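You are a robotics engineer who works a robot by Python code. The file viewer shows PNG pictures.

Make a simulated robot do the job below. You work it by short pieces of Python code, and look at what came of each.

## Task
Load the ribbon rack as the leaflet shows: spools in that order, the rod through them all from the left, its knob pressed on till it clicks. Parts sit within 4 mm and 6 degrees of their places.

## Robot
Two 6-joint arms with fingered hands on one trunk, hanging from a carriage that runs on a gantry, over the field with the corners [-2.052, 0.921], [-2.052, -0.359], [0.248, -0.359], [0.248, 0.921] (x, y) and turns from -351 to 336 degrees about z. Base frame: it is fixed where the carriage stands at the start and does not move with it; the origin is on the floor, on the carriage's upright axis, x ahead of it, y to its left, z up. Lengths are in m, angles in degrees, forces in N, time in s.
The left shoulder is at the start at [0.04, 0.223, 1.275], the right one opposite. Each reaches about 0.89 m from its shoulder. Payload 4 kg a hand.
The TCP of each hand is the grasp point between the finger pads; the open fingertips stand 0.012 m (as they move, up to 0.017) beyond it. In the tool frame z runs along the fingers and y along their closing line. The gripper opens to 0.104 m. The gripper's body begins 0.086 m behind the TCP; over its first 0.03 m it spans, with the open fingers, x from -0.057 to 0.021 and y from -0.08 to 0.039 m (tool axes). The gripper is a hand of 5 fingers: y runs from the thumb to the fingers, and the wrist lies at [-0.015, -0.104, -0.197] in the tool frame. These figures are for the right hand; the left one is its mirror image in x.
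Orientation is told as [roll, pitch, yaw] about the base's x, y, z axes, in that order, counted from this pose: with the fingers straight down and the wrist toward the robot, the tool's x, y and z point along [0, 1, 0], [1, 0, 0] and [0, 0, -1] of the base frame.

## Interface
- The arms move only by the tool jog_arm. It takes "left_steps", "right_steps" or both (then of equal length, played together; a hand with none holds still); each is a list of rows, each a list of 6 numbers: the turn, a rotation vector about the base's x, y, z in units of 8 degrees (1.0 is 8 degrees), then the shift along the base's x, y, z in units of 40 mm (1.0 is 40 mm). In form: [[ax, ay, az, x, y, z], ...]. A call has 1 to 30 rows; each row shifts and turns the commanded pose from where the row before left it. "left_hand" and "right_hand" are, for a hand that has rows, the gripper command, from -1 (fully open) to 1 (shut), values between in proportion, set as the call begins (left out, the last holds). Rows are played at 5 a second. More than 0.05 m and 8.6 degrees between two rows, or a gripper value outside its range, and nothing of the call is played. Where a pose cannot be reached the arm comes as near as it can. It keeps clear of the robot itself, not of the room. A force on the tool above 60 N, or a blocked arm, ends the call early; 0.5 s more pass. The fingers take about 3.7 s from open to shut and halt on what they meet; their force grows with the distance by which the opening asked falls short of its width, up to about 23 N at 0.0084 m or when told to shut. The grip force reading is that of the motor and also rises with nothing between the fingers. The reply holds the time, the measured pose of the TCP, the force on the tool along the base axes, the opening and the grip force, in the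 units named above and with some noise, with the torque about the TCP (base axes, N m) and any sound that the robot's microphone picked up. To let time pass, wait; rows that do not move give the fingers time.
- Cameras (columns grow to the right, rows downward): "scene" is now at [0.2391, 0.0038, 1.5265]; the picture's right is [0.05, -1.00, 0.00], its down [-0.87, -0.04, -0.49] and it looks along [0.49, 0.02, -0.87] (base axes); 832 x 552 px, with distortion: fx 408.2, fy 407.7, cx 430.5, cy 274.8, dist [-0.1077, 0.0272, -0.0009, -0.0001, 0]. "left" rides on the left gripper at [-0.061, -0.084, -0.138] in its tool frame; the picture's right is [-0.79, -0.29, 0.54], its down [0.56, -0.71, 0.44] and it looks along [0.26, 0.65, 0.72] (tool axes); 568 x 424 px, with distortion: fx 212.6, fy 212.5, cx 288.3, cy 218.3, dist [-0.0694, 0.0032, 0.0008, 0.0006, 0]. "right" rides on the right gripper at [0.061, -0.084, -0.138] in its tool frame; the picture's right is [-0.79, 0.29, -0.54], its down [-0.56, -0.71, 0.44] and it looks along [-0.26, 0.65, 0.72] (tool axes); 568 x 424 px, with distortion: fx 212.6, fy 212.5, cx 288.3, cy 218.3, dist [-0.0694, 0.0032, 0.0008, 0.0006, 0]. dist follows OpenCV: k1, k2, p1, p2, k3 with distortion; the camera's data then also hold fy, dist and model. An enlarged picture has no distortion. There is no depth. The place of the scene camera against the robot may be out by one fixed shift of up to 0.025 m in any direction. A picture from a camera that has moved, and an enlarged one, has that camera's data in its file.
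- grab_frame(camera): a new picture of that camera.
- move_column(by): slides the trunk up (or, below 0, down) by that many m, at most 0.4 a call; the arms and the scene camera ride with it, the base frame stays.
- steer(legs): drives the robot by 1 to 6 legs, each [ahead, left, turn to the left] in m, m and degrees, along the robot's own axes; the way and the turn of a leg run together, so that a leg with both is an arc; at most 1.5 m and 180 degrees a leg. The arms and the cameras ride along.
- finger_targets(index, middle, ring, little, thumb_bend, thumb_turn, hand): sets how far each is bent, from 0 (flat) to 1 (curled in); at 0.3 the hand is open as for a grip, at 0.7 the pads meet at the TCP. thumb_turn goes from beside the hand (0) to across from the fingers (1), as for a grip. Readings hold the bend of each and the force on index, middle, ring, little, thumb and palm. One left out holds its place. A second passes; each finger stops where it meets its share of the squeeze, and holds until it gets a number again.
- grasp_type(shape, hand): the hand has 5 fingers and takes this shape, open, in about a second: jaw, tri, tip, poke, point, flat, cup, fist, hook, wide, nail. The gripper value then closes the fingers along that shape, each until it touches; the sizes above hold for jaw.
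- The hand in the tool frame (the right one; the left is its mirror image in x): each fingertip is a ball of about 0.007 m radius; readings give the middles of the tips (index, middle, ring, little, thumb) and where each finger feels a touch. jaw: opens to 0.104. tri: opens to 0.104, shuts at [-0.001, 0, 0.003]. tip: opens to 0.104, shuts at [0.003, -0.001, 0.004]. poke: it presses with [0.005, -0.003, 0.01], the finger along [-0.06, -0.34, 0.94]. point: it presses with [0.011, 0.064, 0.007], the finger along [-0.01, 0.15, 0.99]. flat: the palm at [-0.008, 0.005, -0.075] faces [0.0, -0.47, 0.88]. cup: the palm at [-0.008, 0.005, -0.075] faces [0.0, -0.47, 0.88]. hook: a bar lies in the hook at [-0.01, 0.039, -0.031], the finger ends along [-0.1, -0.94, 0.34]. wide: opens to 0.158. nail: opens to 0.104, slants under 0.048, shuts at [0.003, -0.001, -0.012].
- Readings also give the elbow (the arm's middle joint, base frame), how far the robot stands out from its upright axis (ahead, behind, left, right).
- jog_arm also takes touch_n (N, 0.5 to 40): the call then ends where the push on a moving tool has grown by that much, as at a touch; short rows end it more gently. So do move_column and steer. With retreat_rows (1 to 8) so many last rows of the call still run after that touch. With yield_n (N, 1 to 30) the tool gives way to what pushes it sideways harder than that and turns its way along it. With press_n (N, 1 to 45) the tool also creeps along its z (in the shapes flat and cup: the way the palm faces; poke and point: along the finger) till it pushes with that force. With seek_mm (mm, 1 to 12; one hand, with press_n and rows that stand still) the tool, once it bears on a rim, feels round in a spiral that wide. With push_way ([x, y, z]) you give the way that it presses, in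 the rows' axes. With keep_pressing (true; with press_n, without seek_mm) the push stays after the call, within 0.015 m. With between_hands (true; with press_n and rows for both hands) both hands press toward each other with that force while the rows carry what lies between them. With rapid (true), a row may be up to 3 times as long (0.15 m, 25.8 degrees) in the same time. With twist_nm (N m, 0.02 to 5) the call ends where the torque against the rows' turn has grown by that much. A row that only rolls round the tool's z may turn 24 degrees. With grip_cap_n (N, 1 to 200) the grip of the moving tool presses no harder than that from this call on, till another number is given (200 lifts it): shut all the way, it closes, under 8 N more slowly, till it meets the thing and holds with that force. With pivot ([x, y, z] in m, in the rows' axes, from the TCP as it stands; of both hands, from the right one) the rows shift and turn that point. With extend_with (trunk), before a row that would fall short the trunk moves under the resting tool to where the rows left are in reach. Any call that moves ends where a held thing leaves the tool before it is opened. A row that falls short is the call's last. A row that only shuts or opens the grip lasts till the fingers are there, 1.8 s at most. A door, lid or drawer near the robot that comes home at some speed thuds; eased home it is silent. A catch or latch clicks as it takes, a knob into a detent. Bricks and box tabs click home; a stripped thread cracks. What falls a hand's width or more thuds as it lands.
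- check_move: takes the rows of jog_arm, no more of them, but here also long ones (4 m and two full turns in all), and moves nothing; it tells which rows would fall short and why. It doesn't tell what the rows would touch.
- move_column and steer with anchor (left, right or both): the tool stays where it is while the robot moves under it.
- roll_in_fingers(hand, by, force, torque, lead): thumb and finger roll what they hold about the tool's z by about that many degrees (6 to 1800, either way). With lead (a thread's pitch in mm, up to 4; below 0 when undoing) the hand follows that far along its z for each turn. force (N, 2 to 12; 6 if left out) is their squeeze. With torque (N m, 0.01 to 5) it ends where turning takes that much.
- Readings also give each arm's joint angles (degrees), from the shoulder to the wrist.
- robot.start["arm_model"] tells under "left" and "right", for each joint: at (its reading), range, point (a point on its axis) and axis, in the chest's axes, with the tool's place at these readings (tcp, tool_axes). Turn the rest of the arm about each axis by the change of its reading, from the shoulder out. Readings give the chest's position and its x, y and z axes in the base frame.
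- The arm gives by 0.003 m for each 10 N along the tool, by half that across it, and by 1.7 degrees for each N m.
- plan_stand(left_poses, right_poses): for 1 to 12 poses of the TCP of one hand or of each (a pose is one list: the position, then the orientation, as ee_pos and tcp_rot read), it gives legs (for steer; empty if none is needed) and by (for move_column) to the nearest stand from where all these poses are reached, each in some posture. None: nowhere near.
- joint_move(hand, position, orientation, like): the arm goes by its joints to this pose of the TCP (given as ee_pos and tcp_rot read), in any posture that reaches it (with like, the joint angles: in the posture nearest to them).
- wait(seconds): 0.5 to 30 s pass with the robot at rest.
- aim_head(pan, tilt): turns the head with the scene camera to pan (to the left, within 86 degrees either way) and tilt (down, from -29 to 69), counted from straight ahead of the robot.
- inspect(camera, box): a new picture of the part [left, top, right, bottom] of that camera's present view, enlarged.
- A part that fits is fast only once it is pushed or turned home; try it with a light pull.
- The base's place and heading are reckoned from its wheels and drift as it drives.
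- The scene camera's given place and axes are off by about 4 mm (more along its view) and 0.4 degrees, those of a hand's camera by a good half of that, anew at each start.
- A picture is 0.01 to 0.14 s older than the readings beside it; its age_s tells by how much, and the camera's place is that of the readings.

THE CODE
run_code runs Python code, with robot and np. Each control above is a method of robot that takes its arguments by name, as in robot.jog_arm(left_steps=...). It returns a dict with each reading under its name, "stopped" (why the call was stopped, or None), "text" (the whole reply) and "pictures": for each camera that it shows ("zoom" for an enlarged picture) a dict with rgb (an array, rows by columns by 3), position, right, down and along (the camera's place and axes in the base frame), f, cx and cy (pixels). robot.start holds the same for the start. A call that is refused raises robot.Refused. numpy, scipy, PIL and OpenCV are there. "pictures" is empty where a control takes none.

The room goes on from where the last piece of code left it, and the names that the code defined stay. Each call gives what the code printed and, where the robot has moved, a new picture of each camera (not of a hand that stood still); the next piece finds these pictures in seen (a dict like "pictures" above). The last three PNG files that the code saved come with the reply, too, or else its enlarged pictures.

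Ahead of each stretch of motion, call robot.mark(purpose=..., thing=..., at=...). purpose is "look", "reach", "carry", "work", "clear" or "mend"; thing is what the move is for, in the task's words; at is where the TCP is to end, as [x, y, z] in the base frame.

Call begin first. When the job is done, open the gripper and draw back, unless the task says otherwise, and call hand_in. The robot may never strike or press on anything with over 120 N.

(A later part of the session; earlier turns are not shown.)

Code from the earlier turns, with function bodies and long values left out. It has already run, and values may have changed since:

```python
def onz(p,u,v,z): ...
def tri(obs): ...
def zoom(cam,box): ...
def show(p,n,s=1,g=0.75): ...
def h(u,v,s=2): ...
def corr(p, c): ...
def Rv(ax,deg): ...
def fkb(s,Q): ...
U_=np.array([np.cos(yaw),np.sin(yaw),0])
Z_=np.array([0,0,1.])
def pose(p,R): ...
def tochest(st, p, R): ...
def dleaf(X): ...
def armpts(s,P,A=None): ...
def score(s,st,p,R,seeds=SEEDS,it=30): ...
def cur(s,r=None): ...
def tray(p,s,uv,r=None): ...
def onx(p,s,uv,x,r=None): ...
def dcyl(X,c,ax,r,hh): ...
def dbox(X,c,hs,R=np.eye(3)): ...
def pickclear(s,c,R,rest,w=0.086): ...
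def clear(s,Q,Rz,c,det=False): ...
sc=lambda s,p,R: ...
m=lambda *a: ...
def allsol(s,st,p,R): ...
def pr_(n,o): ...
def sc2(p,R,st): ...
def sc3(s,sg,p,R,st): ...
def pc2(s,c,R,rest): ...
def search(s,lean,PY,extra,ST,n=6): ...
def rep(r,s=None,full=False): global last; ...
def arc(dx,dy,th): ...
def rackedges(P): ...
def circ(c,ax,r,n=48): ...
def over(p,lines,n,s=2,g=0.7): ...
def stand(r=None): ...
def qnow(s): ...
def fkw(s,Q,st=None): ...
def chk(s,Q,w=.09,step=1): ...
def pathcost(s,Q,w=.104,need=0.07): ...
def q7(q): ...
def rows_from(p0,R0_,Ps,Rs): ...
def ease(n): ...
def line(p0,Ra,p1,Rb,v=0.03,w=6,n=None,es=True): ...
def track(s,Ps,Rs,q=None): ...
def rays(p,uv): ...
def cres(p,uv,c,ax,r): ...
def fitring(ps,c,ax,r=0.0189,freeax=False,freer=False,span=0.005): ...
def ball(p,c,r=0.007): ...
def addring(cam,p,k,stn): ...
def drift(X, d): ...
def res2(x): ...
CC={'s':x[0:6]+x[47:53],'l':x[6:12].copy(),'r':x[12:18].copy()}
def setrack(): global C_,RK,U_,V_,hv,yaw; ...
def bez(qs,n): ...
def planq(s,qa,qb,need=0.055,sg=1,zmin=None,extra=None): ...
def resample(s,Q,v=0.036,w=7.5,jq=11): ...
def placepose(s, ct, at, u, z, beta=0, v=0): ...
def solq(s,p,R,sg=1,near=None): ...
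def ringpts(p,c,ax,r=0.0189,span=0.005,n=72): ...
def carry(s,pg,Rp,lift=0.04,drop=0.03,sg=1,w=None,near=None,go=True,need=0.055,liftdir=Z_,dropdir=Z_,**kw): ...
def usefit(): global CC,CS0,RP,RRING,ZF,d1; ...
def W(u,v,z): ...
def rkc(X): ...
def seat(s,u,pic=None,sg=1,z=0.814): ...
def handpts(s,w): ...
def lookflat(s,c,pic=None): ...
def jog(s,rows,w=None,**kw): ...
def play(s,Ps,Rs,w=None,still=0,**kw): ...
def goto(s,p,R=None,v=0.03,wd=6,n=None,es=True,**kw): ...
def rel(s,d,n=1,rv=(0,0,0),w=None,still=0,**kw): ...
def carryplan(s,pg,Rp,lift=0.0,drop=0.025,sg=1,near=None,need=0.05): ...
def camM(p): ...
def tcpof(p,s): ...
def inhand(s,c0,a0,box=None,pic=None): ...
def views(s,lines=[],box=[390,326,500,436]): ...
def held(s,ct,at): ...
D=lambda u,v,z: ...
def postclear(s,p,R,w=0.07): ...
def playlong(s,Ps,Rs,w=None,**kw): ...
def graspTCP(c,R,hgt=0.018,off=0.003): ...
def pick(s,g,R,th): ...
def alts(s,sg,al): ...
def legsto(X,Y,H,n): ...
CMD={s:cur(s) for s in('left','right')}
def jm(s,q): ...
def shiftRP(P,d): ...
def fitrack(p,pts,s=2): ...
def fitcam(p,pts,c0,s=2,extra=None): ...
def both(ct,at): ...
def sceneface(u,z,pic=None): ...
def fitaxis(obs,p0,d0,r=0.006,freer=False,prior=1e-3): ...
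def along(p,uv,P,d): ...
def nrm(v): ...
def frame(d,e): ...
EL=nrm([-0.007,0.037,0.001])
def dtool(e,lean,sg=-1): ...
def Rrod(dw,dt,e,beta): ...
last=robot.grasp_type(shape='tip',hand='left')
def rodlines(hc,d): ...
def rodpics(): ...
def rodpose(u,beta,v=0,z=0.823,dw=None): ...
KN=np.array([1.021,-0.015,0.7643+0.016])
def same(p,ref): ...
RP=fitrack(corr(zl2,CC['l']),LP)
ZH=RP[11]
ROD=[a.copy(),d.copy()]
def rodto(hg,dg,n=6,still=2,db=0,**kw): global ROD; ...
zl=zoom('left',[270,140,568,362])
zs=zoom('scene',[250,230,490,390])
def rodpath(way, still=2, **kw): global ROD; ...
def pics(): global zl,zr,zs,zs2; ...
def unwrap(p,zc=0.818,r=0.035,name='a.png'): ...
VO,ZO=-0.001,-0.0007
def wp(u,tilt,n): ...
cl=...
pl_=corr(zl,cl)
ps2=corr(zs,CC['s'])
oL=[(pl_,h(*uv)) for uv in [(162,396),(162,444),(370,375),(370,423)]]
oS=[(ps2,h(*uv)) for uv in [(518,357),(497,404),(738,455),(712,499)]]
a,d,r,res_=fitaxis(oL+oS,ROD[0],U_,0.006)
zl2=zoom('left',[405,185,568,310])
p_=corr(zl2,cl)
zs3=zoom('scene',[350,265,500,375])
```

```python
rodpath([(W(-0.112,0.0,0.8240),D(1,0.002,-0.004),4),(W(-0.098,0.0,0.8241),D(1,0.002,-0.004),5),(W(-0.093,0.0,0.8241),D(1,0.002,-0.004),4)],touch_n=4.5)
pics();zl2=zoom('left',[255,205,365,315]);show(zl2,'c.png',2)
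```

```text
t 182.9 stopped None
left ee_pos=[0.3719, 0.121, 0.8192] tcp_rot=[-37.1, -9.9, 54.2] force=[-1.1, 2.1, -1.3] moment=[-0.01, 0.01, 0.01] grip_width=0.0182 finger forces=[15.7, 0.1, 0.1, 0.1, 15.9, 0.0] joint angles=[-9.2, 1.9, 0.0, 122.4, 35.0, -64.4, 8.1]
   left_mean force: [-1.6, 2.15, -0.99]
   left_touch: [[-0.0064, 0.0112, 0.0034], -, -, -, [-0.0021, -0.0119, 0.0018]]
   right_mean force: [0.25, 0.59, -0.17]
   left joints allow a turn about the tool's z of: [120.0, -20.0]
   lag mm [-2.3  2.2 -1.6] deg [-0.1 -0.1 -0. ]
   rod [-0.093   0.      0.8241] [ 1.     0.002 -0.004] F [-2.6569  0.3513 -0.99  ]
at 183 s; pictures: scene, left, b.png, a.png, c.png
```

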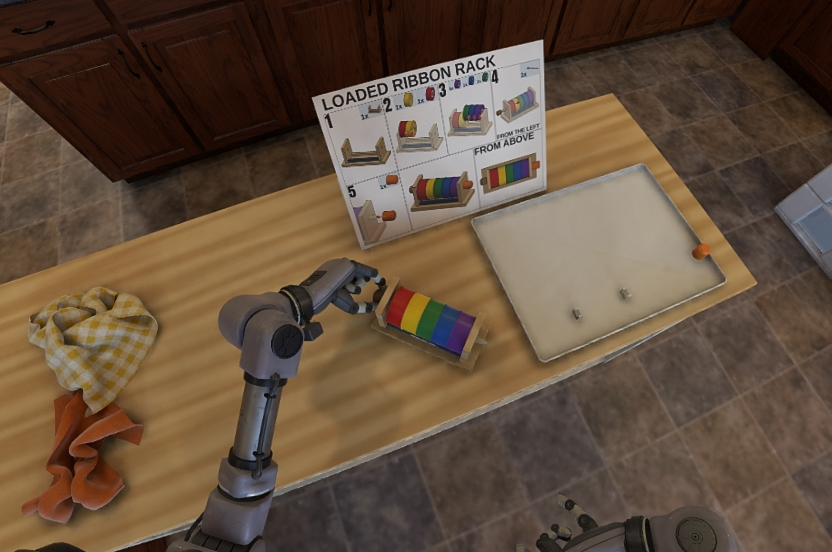

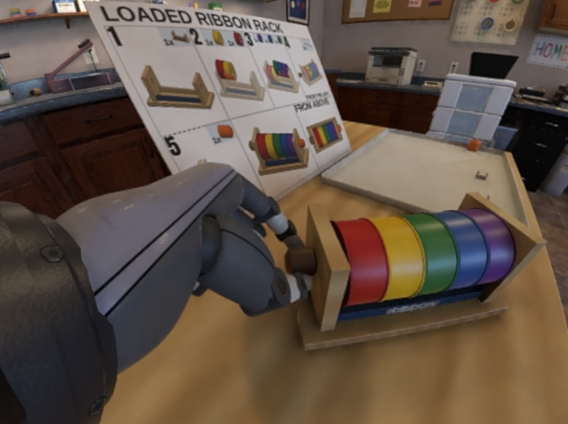

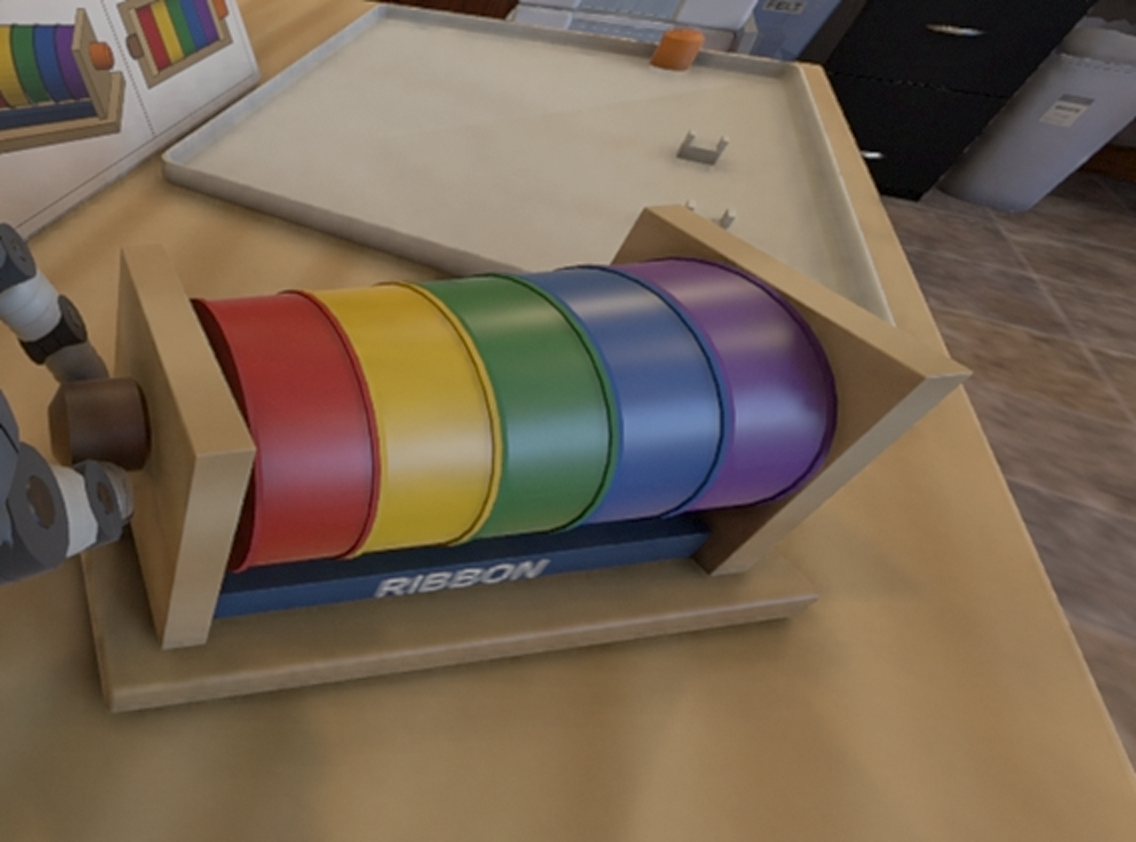

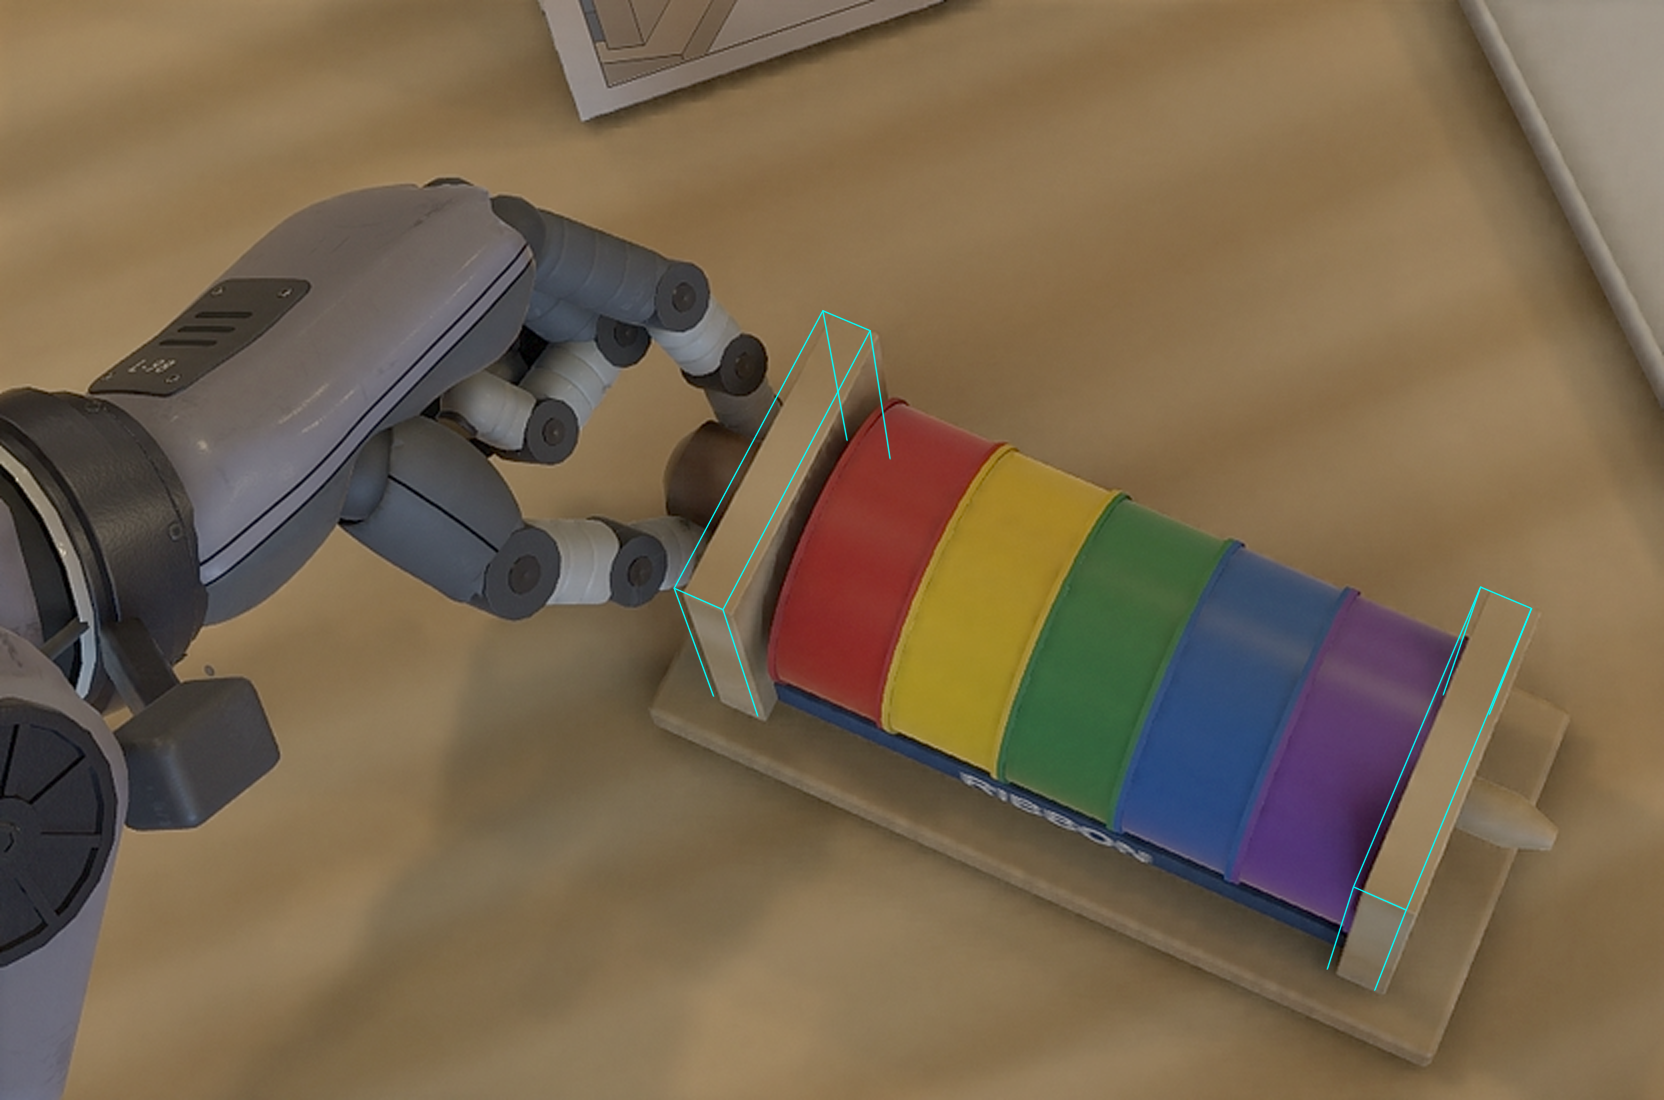

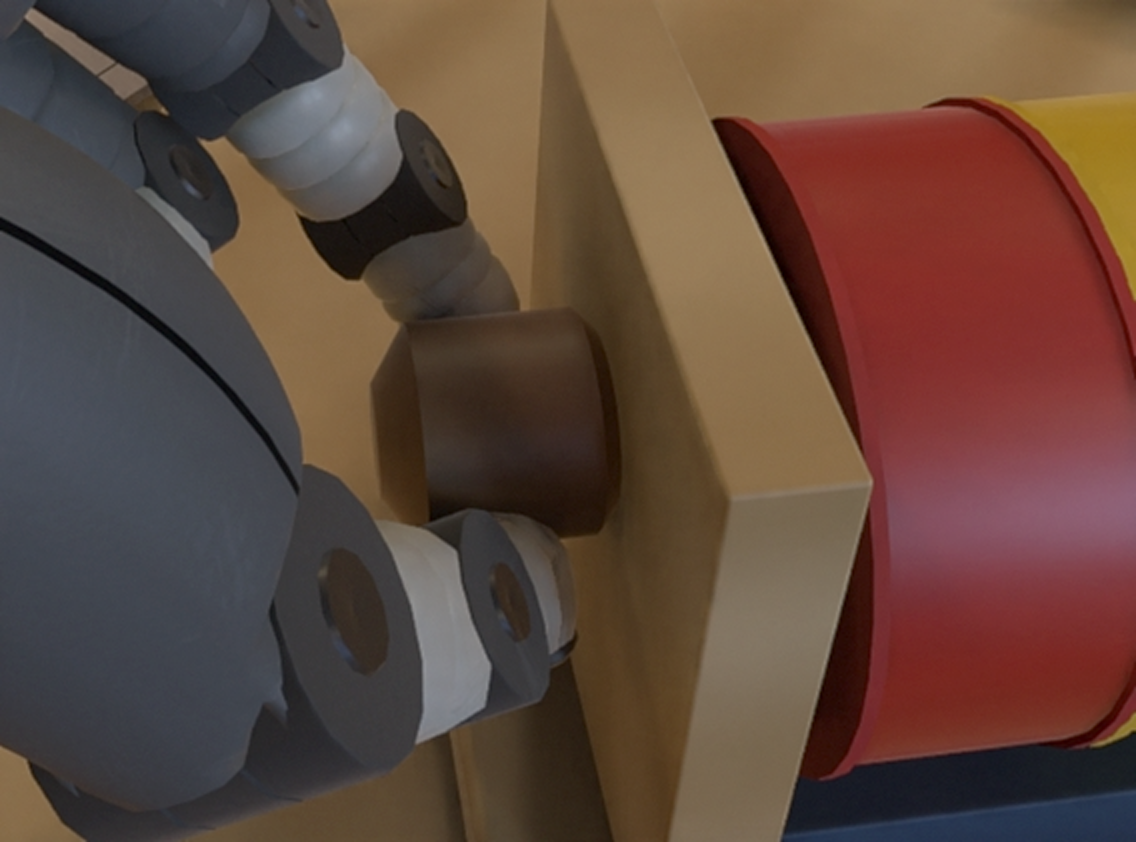

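```python
RP_old=RP.copy()
RP=fitrack(corr(zs,CC['s']),[('-BL,-BW,zb',(650,711)),('BL,-BW,zb',(1429,1058)),('BL,BW,zb',(1571,718)),('-L,-W,zb',(766,721)),('L,-W,zb',(1337,974)),('L+t,-W,zb',(1385,995)),('L+t,W,H',(1541,612)),('-L,W,H',(879,335))])
for i in (3,7,10,11):RP[i]=RP_old[i]
setrack()
zk=zoom('scene',[660,220,745,285]);show(zk,'a.png',2)
zkl=zoom('left',[440,115,520,175]);show(zkl,'b.png',2)
ER=EL*[-1,1,1];MIDR=np.array([0.0037,-0.0003,0.003])
def Rkn(dw,ew,lean):return frame(np.array(dw,float),np.array(ew,float))@frame(dtool(ER,lean,1),ER).T
for lean in(50,60,70):
    for hd in(75,90,105):
        R=Rkn(-Z_,Rv(Z_,hd)@[1,0,0],lean);pr_(('pick',lean,hd),allsol('right',stand(),KN-R@MIDR,R))
    for b in(0,-15,-30,-45):
        R=Rkn(-U_,D(0,np.cos(np.radians(b)),np.sin(np.radians(b))),lean)
        for u in(0.10,0.15):pr_(('press',lean,b,u),[a for a in allsol('right',stand(),W(u,0,ZH)-R@MIDR,R) if a[0][4]>0])
```

```text
rack shift uvz [ 0.0024  0.     -0.0009] yaw 0.05 res [-0.9 -0.3  0.6  0.6  0.  -4.1  0.4 -0.1 -0.2 -0.1 -0.5 -0.1  0.1  0.6  0.3  0.5]
   ('pick', 50, 75) [34, 11, 48, -23, -30, -10] m22 c63
   ('pick', 50, 90) [31, 15, 57, 9, -31, -44] m26 c88 | [32, 26, 46, -142, 25, 113] m22 c88
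   ('pick', 50, 105) [32, 21, 59, 40, -37, -74] m32 c88 | [34, 27, 36, -106, 30, 70] m34 c75
   ('press', 50, 0, 0.1) [-17, 2, 119, -150, 54, -145] m13 c103
   ('press', 50, 0, 0.15) [-19, 15, 119, -143, 50, -139] m21 c112
   ('press', 50, -15, 0.1) [-10, 4, 117, -150, 72, -133] m14 c113
   ('press', 50, -15, 0.15) [-11, 17, 118, -141, 67, -128] m23 c118
   ('press', 50, -30, 0.1) [-2, 5, 112, -147, 87, -124] m16 c119
   ('press', 50, -30, 0.15) [-4, 17, 112, -137, 83, -121] m27 c120
   ('press', 50, -45, 0.1) [5, 6, 104, -143, 98, -117] m17 c118
   ('press', 50, -45, 0.15) [3, 16, 104, -133, 95, -116] m20 c118
   ('pick', 60, 75) [37, 13, 50, -5, -37, -19] m24 c99 | [37, 25, 47, -164, 35, 146] m0 c99
   ('pick', 60, 90) [36, 17, 54, 20, -40, -47] m28 c99 | [37, 27, 39, -134, 32, 110] m30 c99
   ('pick', 60, 105) [39, 22, 51, 43, -46, -73] m33 c99 | [42, 28, 27, -111, 38, 76] m25 c91
   ('press', 60, 0, 0.1) [-19, 4, 112, -135, 45, -151] m15 c86
   ('press', 60, 0, 0.15) [-21, 16, 112, -126, 40, -148] m24 c100
   ('press', 60, -15, 0.1) [-13, 7, 113, -140, 61, -133] m18 c96
   ('press', 60, -15, 0.15) [-15, 19, 113, -130, 56, -131] m30 c105
   ('press', 60, -30, 0.1) [-6, 8, 110, -139, 76, -121] m19 c103
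   ('press', 60, -30, 0.15) [-8, 19, 110, -129, 71, -120] m30 c107
   ('press', 60, -45, 0.1) [0, 9, 105, -136, 88, -113] m20 c105
   ('press', 60, -45, 0.15) [-2, 18, 105, -126, 84, -112] m29 c107
   ('pick', 70, 75) [41, 15, 47, 9, -43, -25] m26 c106 | [42, 27, 37, -150, 38, 139] m14 c106
   ('pick', 70, 90) [43, 19, 46, 29, -46, -49] m30 c106 | [45, 28, 26, -128, 38, 106] m24 c106
   ('pick', 70, 105) [50, 22, 34, 47, -51, -76] m32 c106
   ('press', 70, 0, 0.1) [-20, 3, 105, -116, 39, -164] m8 c69
   ('press', 70, 0, 0.15) [-22, 13, 105, -106, 35, -166] m6 c87
   ('press', 70, -15, 0.1) [-16, 7, 108, -127, 51, -138] m18 c78
   ('press', 70, -15, 0.15) [-18, 17, 108, -118, 47, -138] m28 c92
   ('press', 70, -30, 0.1) [-11, 9, 108, -130, 65, -122] m20 c86
   ('press', 70, -30, 0.15) [-13, 19, 108, -121, 60, -122] m30 c96
   ('press', 70, -45, 0.1) [-5, 10, 105, -130, 77, -110] m21 c91
   ('press', 70, -45, 0.15) [-7, 20, 104, -120, 74, -110] m31 c97
at 183 s; pictures: a.png, b.png
```

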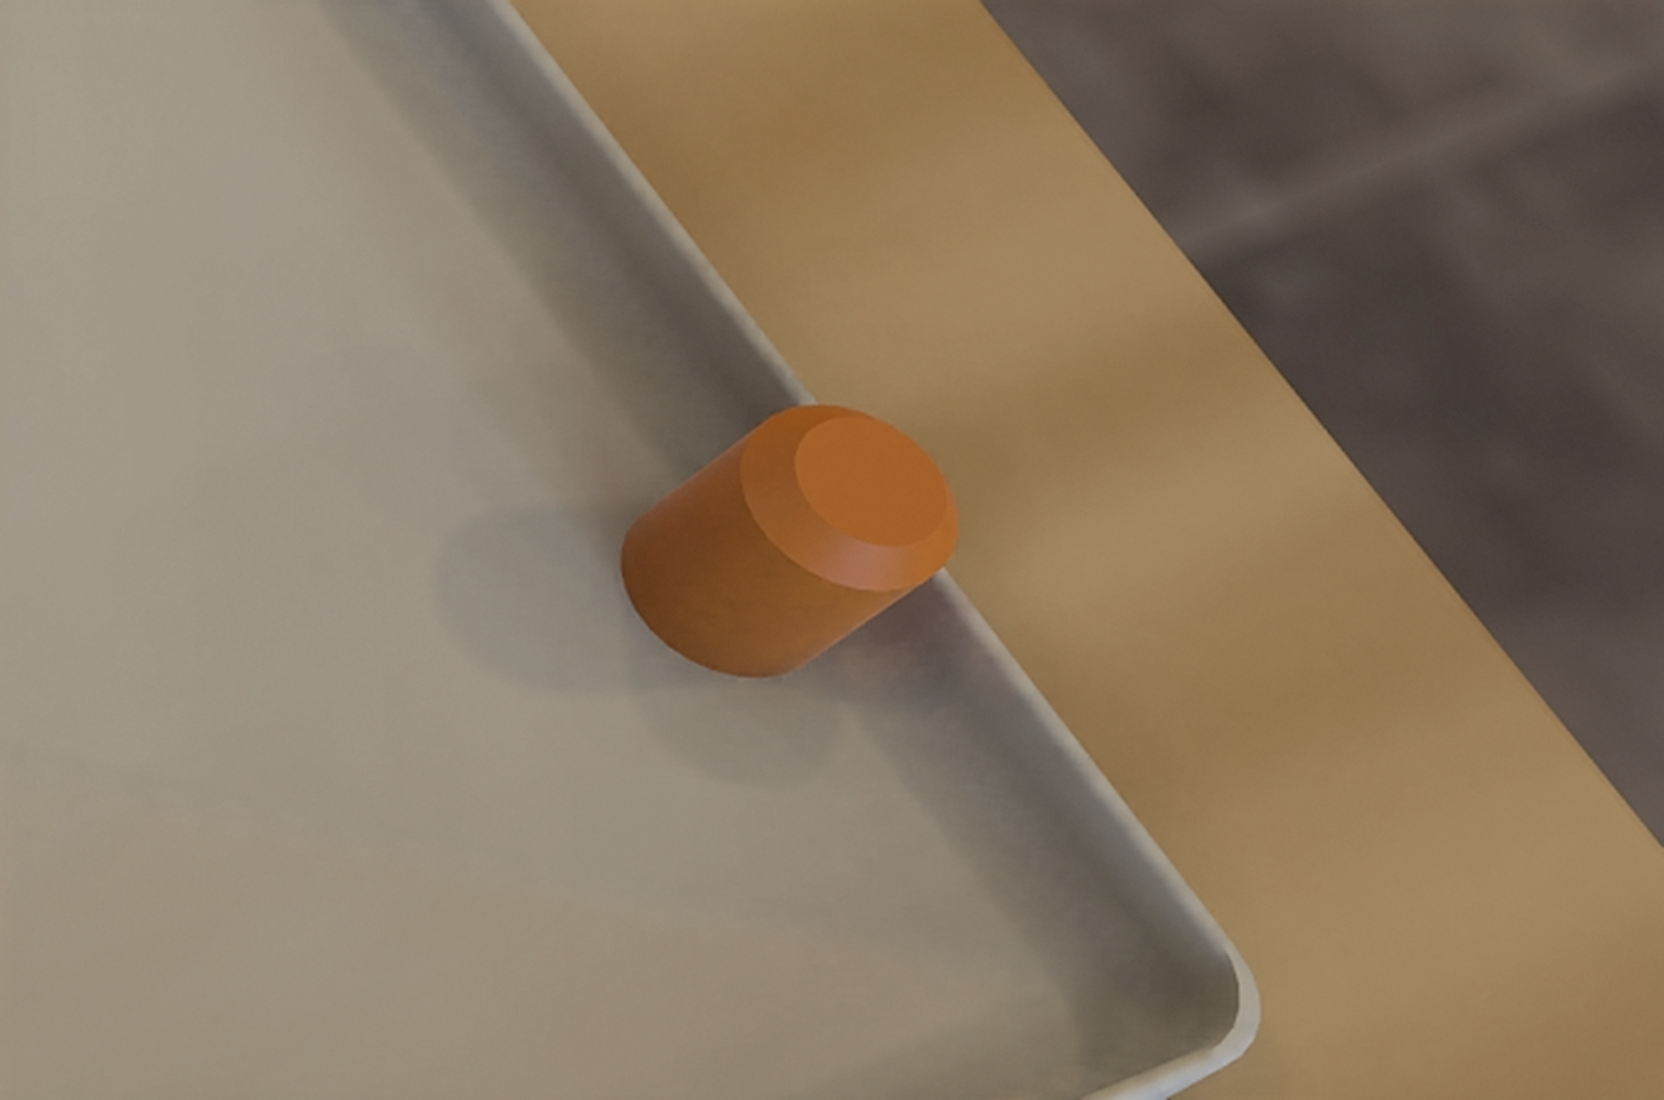

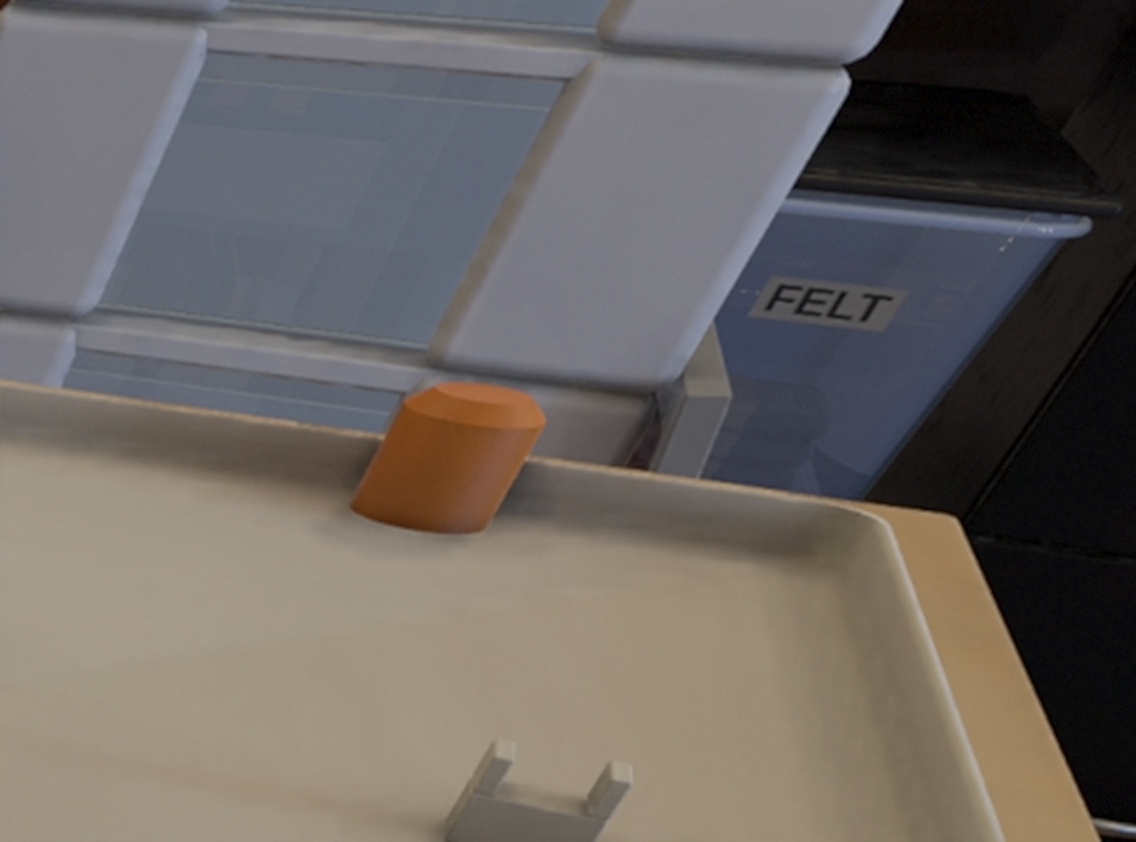

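```python
pk=corr(zk,CC['s']);pkl=corr(zkl,CC['l'])
ZF2=RP[3]-0.010
print('floor',ZF2,'top on z',onz(pk,*h(871,482),ZF2+0.028),tri([(pk,*h(871,482)),(pkl,*h(486,394))]))
ps=corr(robot.grab_frame(camera='scene')['pictures']['scene'],CC['s'])
for z in(0,0.5,0.9):print('cabinet',onz(ps,775,210,z))
KN=onz(pk,*h(871,482),ZF2+0.028);KN[2]=ZF2+0.015
LEAN=60;dtk=dtool(ER,LEAN,1)
RKp=Rkn(-Z_,Rv(Z_,95)@[1,0,0],LEAN);gk=KN-RKp@MIDR
qg=solq('right',gk+[0,0,0.05],RKp,1)
Q=planq('right',qnow('right'),qg,0.05,1);Ps,Rs,Q2=resample('right',Q,v=0.04);print(len(Ps));chk('right',Q2,0.085,2)
```

```text
floor 0.7660456884161769 top on z [ 1.0265 -0.0144  0.794 ] (array([ 1.0294, -0.0139,  0.791 ]), [4.880991406057234e-05, 4.880991406047813e-05])
cabinet [2.2546 0.1817 0.    ]
cabinet [1.6202 0.0693 0.5   ]
cabinet [ 1.1126 -0.0207  0.9   ]
   goal [38, 30, 45, -131, 41, 108] m33 c149
plan cost 1.0 clear [-69 -49 -27  -4  17  36  50  59  59  52  38  18  -4] 
 [[0.491, -0.325, 0.769], [0.607, -0.234, 0.812], [0.712, -0.162, 0.856], [0.813, -0.108, 0.889], [0.906, -0.068, 0.898], [0.98, -0.038, 0.877], [1.028, -0.015, 0.835]]
23
0 [ 0.509 -0.311  0.774] [-38  45 113 -91  79  17] tab,rack,leaf,body [246 328 566 219] hand leaf 524 low 0.756
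2 [ 0.555 -0.274  0.791] [-31  48 113 -91  77  22] tab,rack,leaf,body [225 313 538 231] hand leaf 490 low 0.768
4 [ 0.612 -0.23   0.814] [-22  50 112 -92  76  29] tab,rack,leaf,body [209 307 509 250] hand leaf 453 low 0.787
6 [ 0.673 -0.187  0.84 ] [-13  52 109 -93  74  36] tab,rack,leaf,body [203 315 484 252] hand leaf 423 low 0.809
8 [ 0.736 -0.148  0.865] [ -5  51 104 -96  71  45] tab,rack,leaf,body [205 331 463 251] hand leaf 382 low 0.832
10 [ 0.8   -0.114  0.886] [   3   49   98 -101   68   54] tab,rack,leaf,body [209 351 444 247] hand leaf 343 low 0.853
12 [ 0.858 -0.088  0.897] [  10   46   91 -105   64   63] tab,rack,leaf,body [211 376 426 241] hand leaf 314 low 0.867
14 [ 0.908 -0.067  0.898] [  17   42   83 -110   60   72] tab,rack,leaf,body [207 397 411 234] hand leaf 299 low 0.873
16 [ 0.951 -0.05   0.89 ] [  23   39   74 -116   55   82] tab,rack,leaf,body [198 401 397 226] hand leaf 293 low 0.869
18 [ 0.986 -0.035  0.873] [  28   35   64 -121   50   91] tab,rack,leaf,body [183 394 382 219] hand leaf 293 low 0.858
20 [ 1.013 -0.022  0.853] [  34   32   53 -127   45  101] tab,rack,leaf,body [164 373 368 213] hand leaf 295 low 0.838
22 [ 1.028 -0.015  0.835] [  38   30   45 -131   41  108] tab,rack,leaf,body [149 360 358 210] hand leaf 300 low 0.819
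at 183 s; pictures: none, as the robot has not moved
```

```python
robot.mark(purpose='reach',thing='knob',at=[float(v) for v in gk])
rep(robot.grasp_type(shape='tip',hand='right'),'right')
CMD['right']=cur('right')
play('right',Ps,Rs,w=0.052,grip_cap_n=16)
print(last['right_fingertips'],last['left_force'],last['left_finger forces'],stand())
zr=zoom('right',[170,190,340,330]);show(zr,'b.png',2)
zk=zoom('scene',[660,200,760,285]);show(zk,'a.png',2)
```

```text
t 183.8 stopped None
right ee_pos=[0.4918, -0.3246, 0.7703] tcp_rot=[-41.1, 0.2, -153.1] force=[0.7, -0.1, 0.6] moment=[0.0, 0.0, 0.0] grip_width=0.0945 finger forces=[0.0, 0.1, 0.0, 0.0, 0.1, 0.0] joint angles=[-40.3, 43.4, 0.0, 113.4, -91.4, 78.9, 15.4]
   left_touch: [[-0.0061, 0.0109, 0.0032], -, -, -, [-0.0024, -0.0118, 0.0027]]
t 189.0 stopped None
right ee_pos=[1.0274, -0.0143, 0.8347] tcp_rot=[-29.3, -6.9, 86.5] force=[0.2, -1.2, 0.0] moment=[-0.04, -0.01, -0.01] grip_width=0.0516 finger forces=[0.0, 0.1, 0.1, 0.0, 0.1, 0.1] joint angles=[38.3, 30.1, 0.0, 44.9, -131.1, 40.8, 108.0]
   left_touch: [[-0.0059, 0.0102, 0.003], -, -, -, [-0.0011, -0.0118, 0.0022]]
   right joints allow a turn about the tool's z of: [30.0, -30.0]
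   lag mm [-0.8  0.5 -0.8] deg [0.3 0.  0.1]
[[0.008, 0.0321, 0.0039], [-0.01, -0.004, -0.0472], [-0.0262, -0.0069, -0.055], [-0.0419, -0.01, -0.0619], [0.0002, -0.0348, 0.003]] [-0.6, 1.0, -0.1] [15.6, 0.0, 0.1, 0.0, 15.0, 0.0] [ 0.2446 -0.3347 56.1431 -0.0443]
at 189 s; pictures: scene, right, b.png, a.png
```

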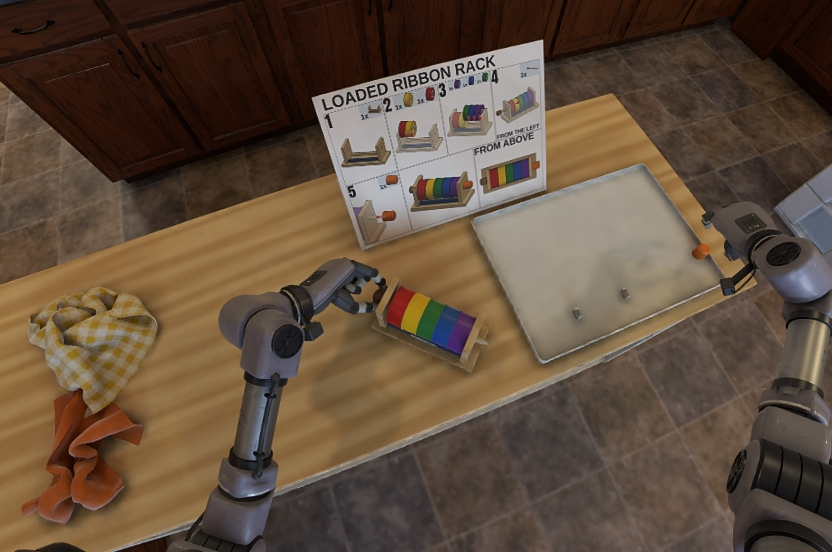

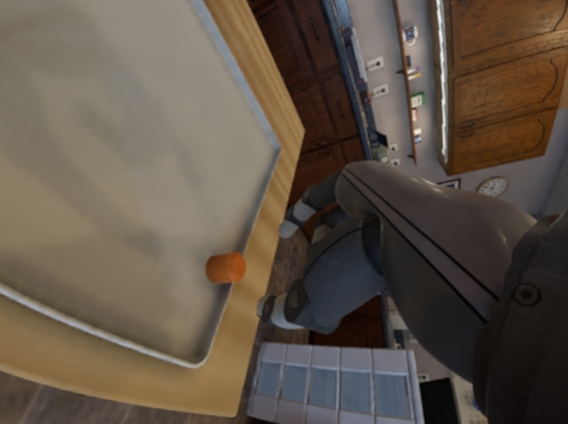

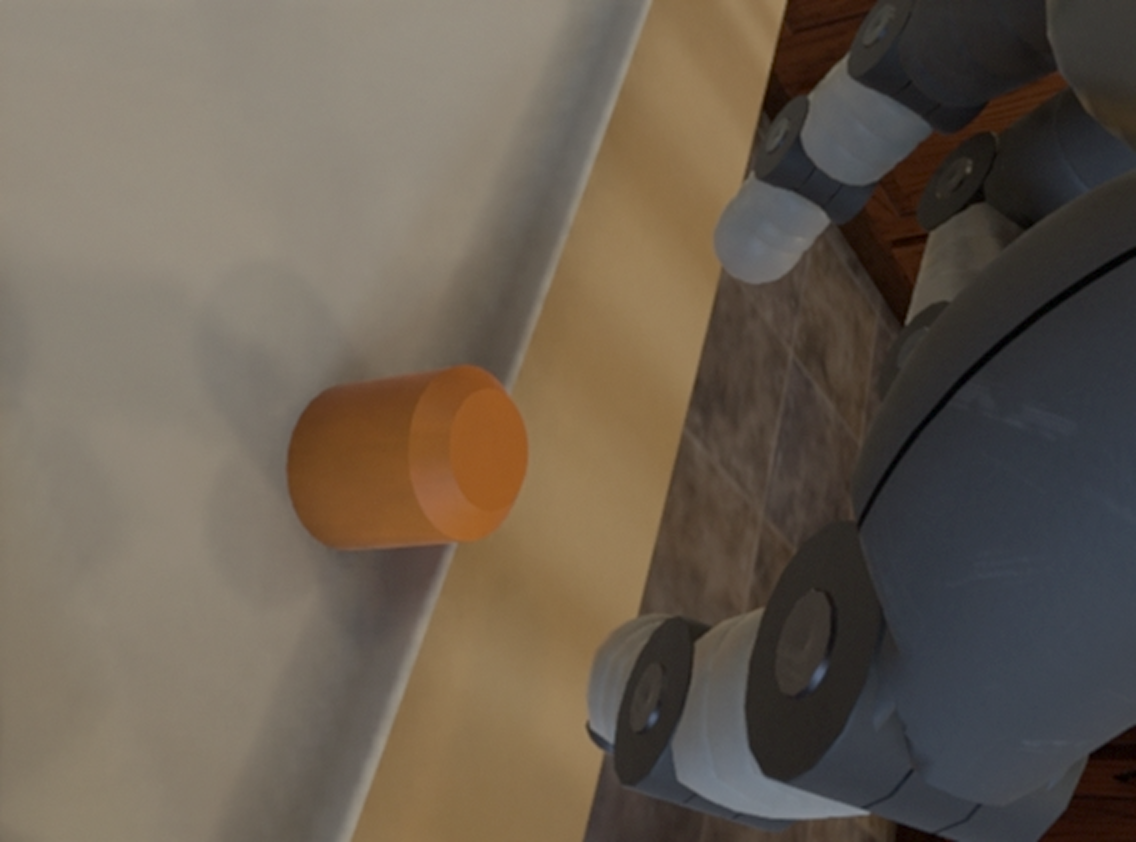

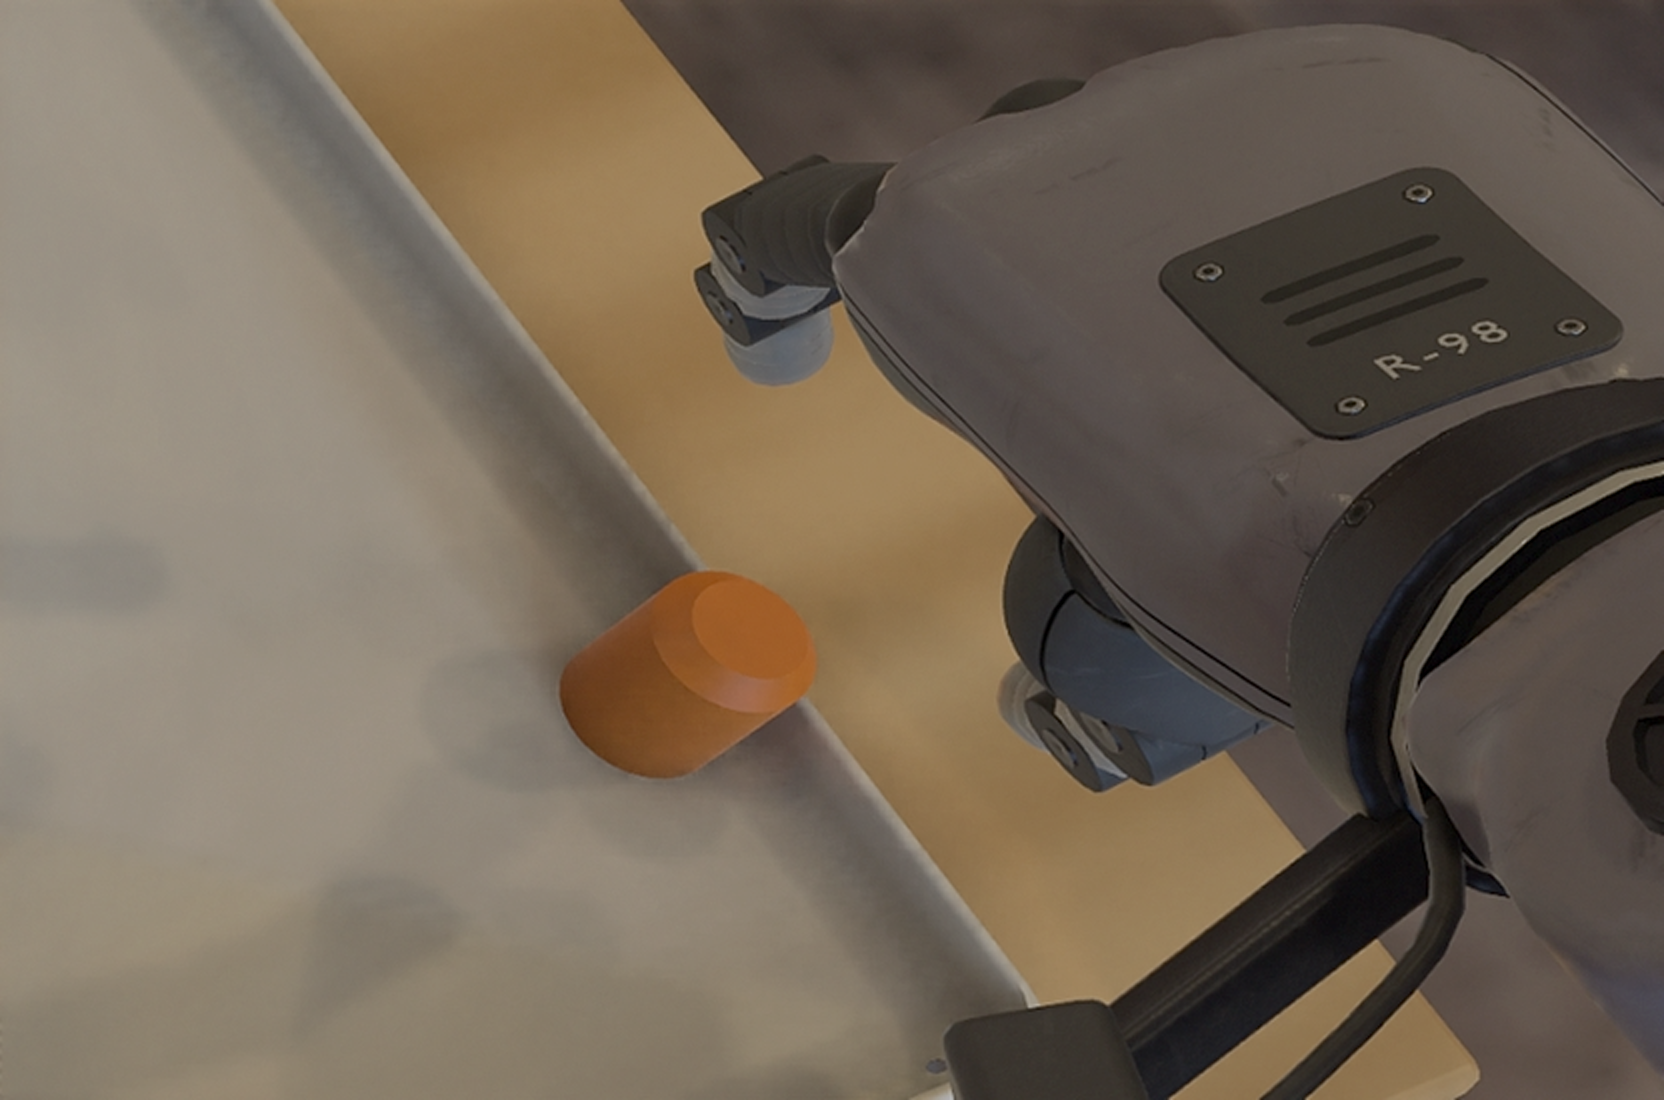

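```python
pk=corr(zk,CC['s']);pr2=corr(zr,CC['r']);pt,Rt=tcpof(zr,'right')
top,e1=tri([(pk,*h(750,630)),(pr2,*h(488,450))]);ix,e2=tri([(pk,*h(778,339)),(pr2,*h(757,241))]);th,e3=tri([(pk,*h(1058,706)),(pr2,*h(648,683))])
print('top',top,e1);print('index',ix,e2,pt+Rt@last['right_fingertips'][0]);print('thumb',th,e3,pt+Rt@last['right_fingertips'][4])
def knoblines(top,d):return [circ(top,d,.009),circ(top+0.004*d,d,.013),circ(top+0.028*d,d,.013)]
FT=[pt+Rt@np.array(last['right_fingertips'][i]) for i in(0,4)]
over(pr2,knoblines(top,-Z_)+[ball(pr2,f) for f in FT],'b.png');over(pk,knoblines(top,-Z_)+[ball(pk,f) for f in FT],'a.png')
print(pt+Rt@MIDR)
```

```text
top [ 1.0247 -0.0148  0.7955] [0.000432484126806045, 0.00043248412680595426]
index [1.0267 0.0189 0.8325] [0.00039492294452319015, 0.00039492294452280147] [1.0269 0.0189 0.8307]
thumb [ 1.0236 -0.0498  0.8336] [0.000651423599890322, 0.0006514235998904504] [ 1.0291 -0.0484  0.8274]
[ 1.0282 -0.0138  0.8298]
at 189 s; pictures: b.png, a.png
```

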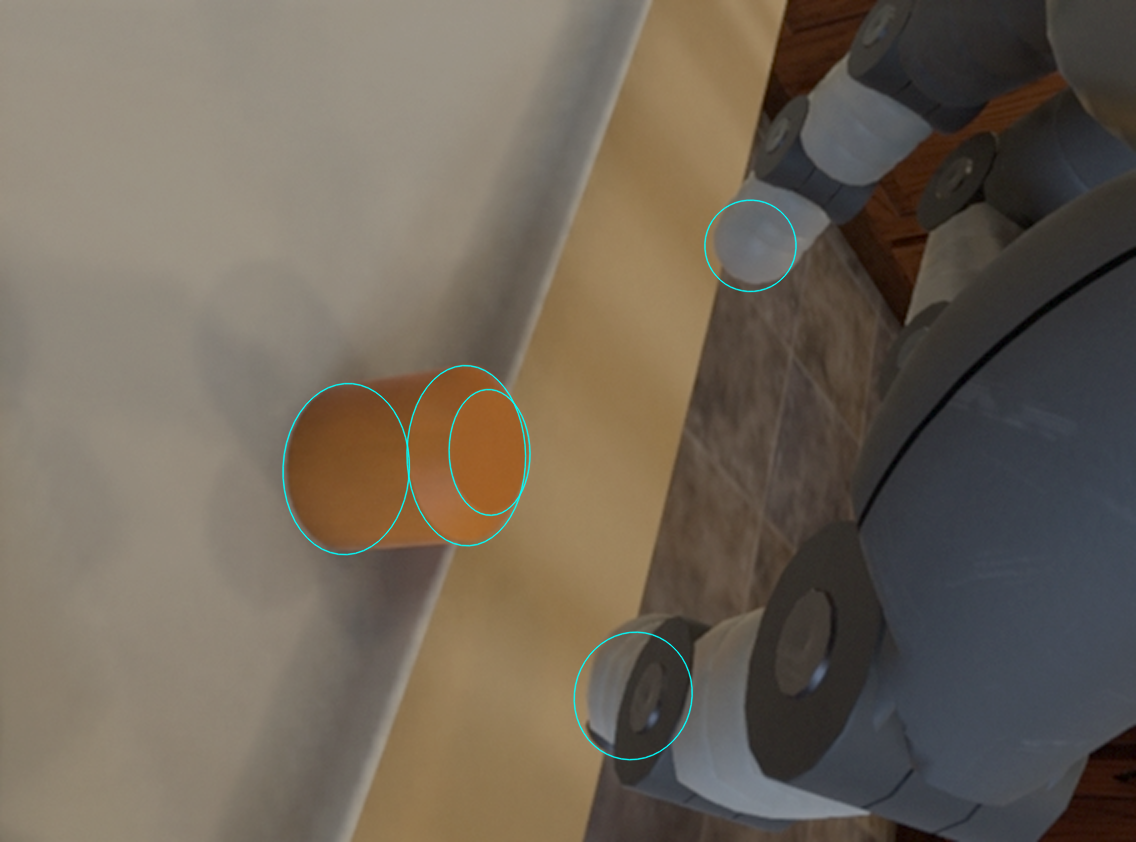

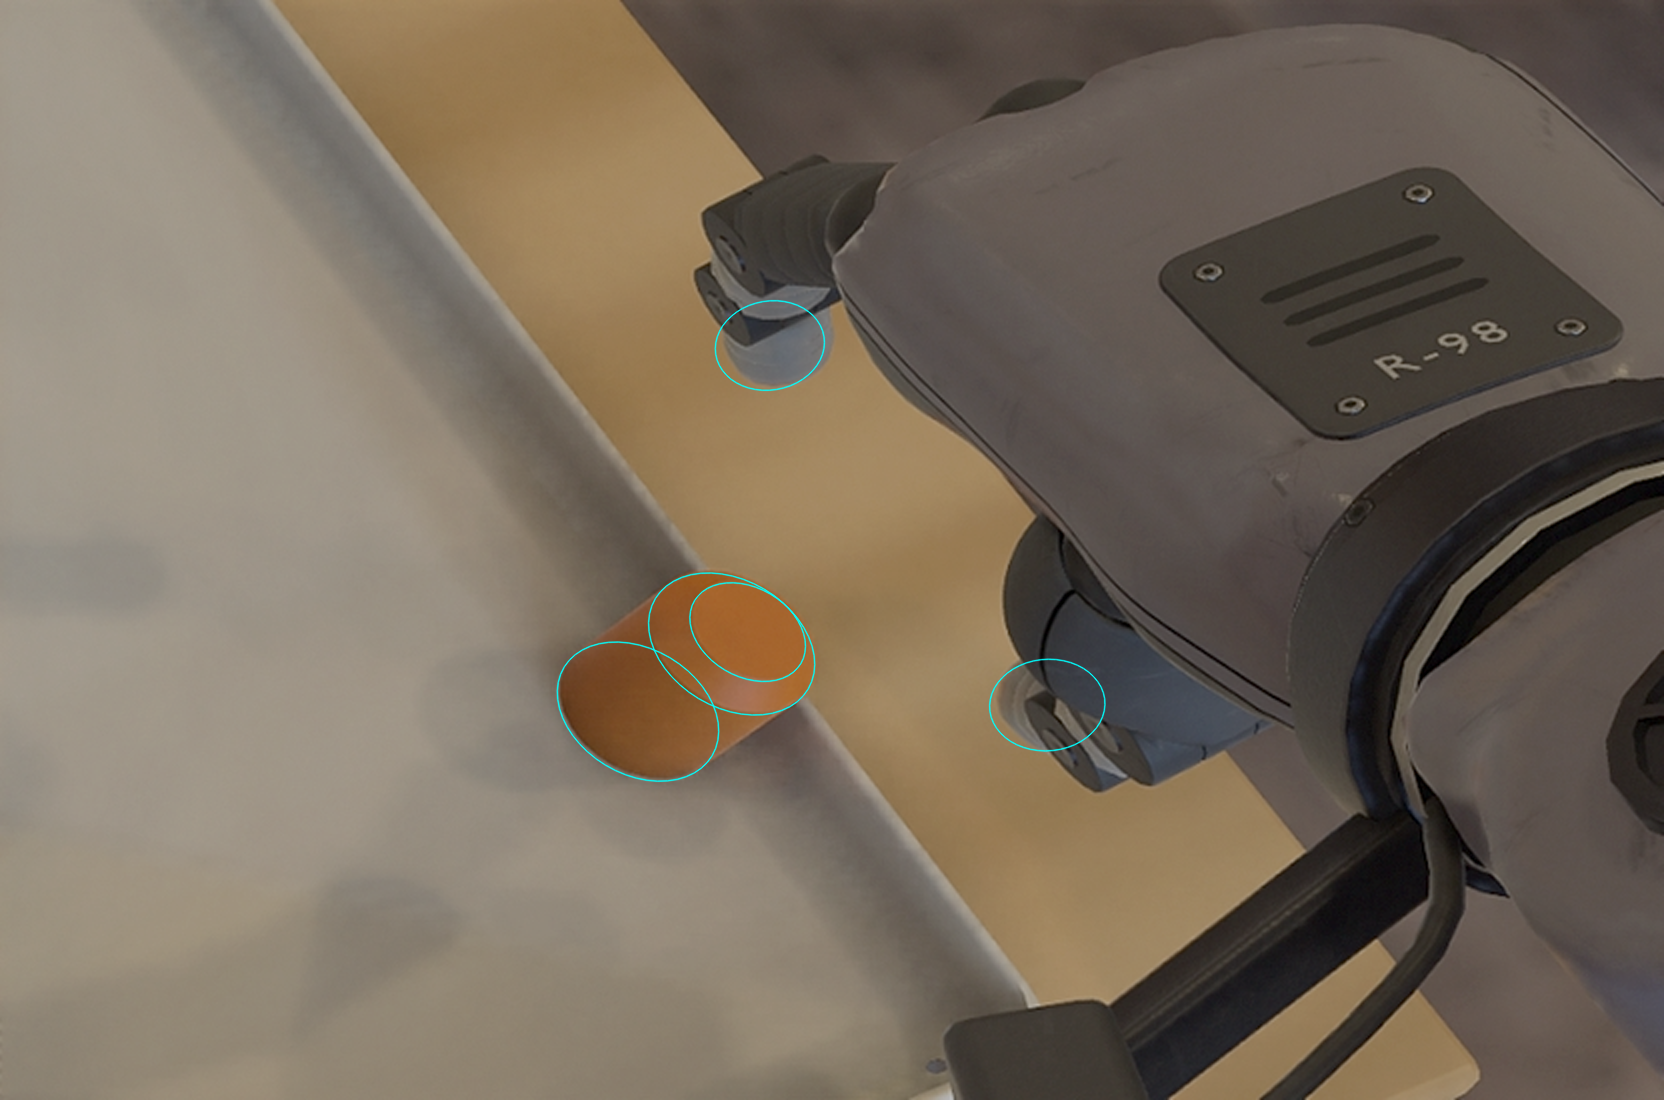

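```python
MIDR=np.array([0.0037,-0.001,0.0036])
dl=np.array([1.0249,-0.0148,0.7812])-(pt+Rt@MIDR);print(dl)
goto('right',CMD['right'][0]+dl,n=8,w=0.04,still=1)
zr=zoom('right',[200,190,350,320]);zk=zoom('scene',[660,200,760,285])
pk=corr(zk,CC['s']);pr2=corr(zr,CC['r']);pt,Rt=tcpof(zr,'right')
FT=[pt+Rt@np.array(last['right_fingertips'][i])+[-0.0002,0,0.0018] for i in(0,4)];print(FT,pt+Rt@MIDR)
over(pr2,knoblines(top,-Z_)+[ball(pr2,f) for f in FT],'b.png');over(pk,knoblines(top,-Z_)+[ball(pk,f) for f in FT],'a.png')
```

```text
[-0.0035 -0.0004 -0.048 ]
t 191.1 stopped None
right ee_pos=[1.0234, -0.0144, 0.7869] tcp_rot=[-29.3, -6.9, 86.5] force=[0.3, 0.5, -1.0] moment=[0.01, 0.01, -0.02] grip_width=0.0398 finger forces=[0.1, 0.0, 0.1, 0.0, 0.0, 0.0] joint angles=[38.5, 27.4, 0.0, 35.5, -124.7, 33.5, 97.9]
   left_touch: [[-0.0057, 0.0113, 0.0033], -, -, -, [-0.0015, -0.0121, 0.0019]]
   right joints allow a turn about the tool's z of: [20.0, -20.0]
   lag mm [-1.3  0.7 -0.6] deg [0.3 0.  0.1]
[array([1.0206, 0.0136, 0.7842]), array([ 1.0245, -0.0419,  0.7828])] [ 1.0231 -0.0143  0.7811]
at 191 s; pictures: scene, right, b.png, a.png
```

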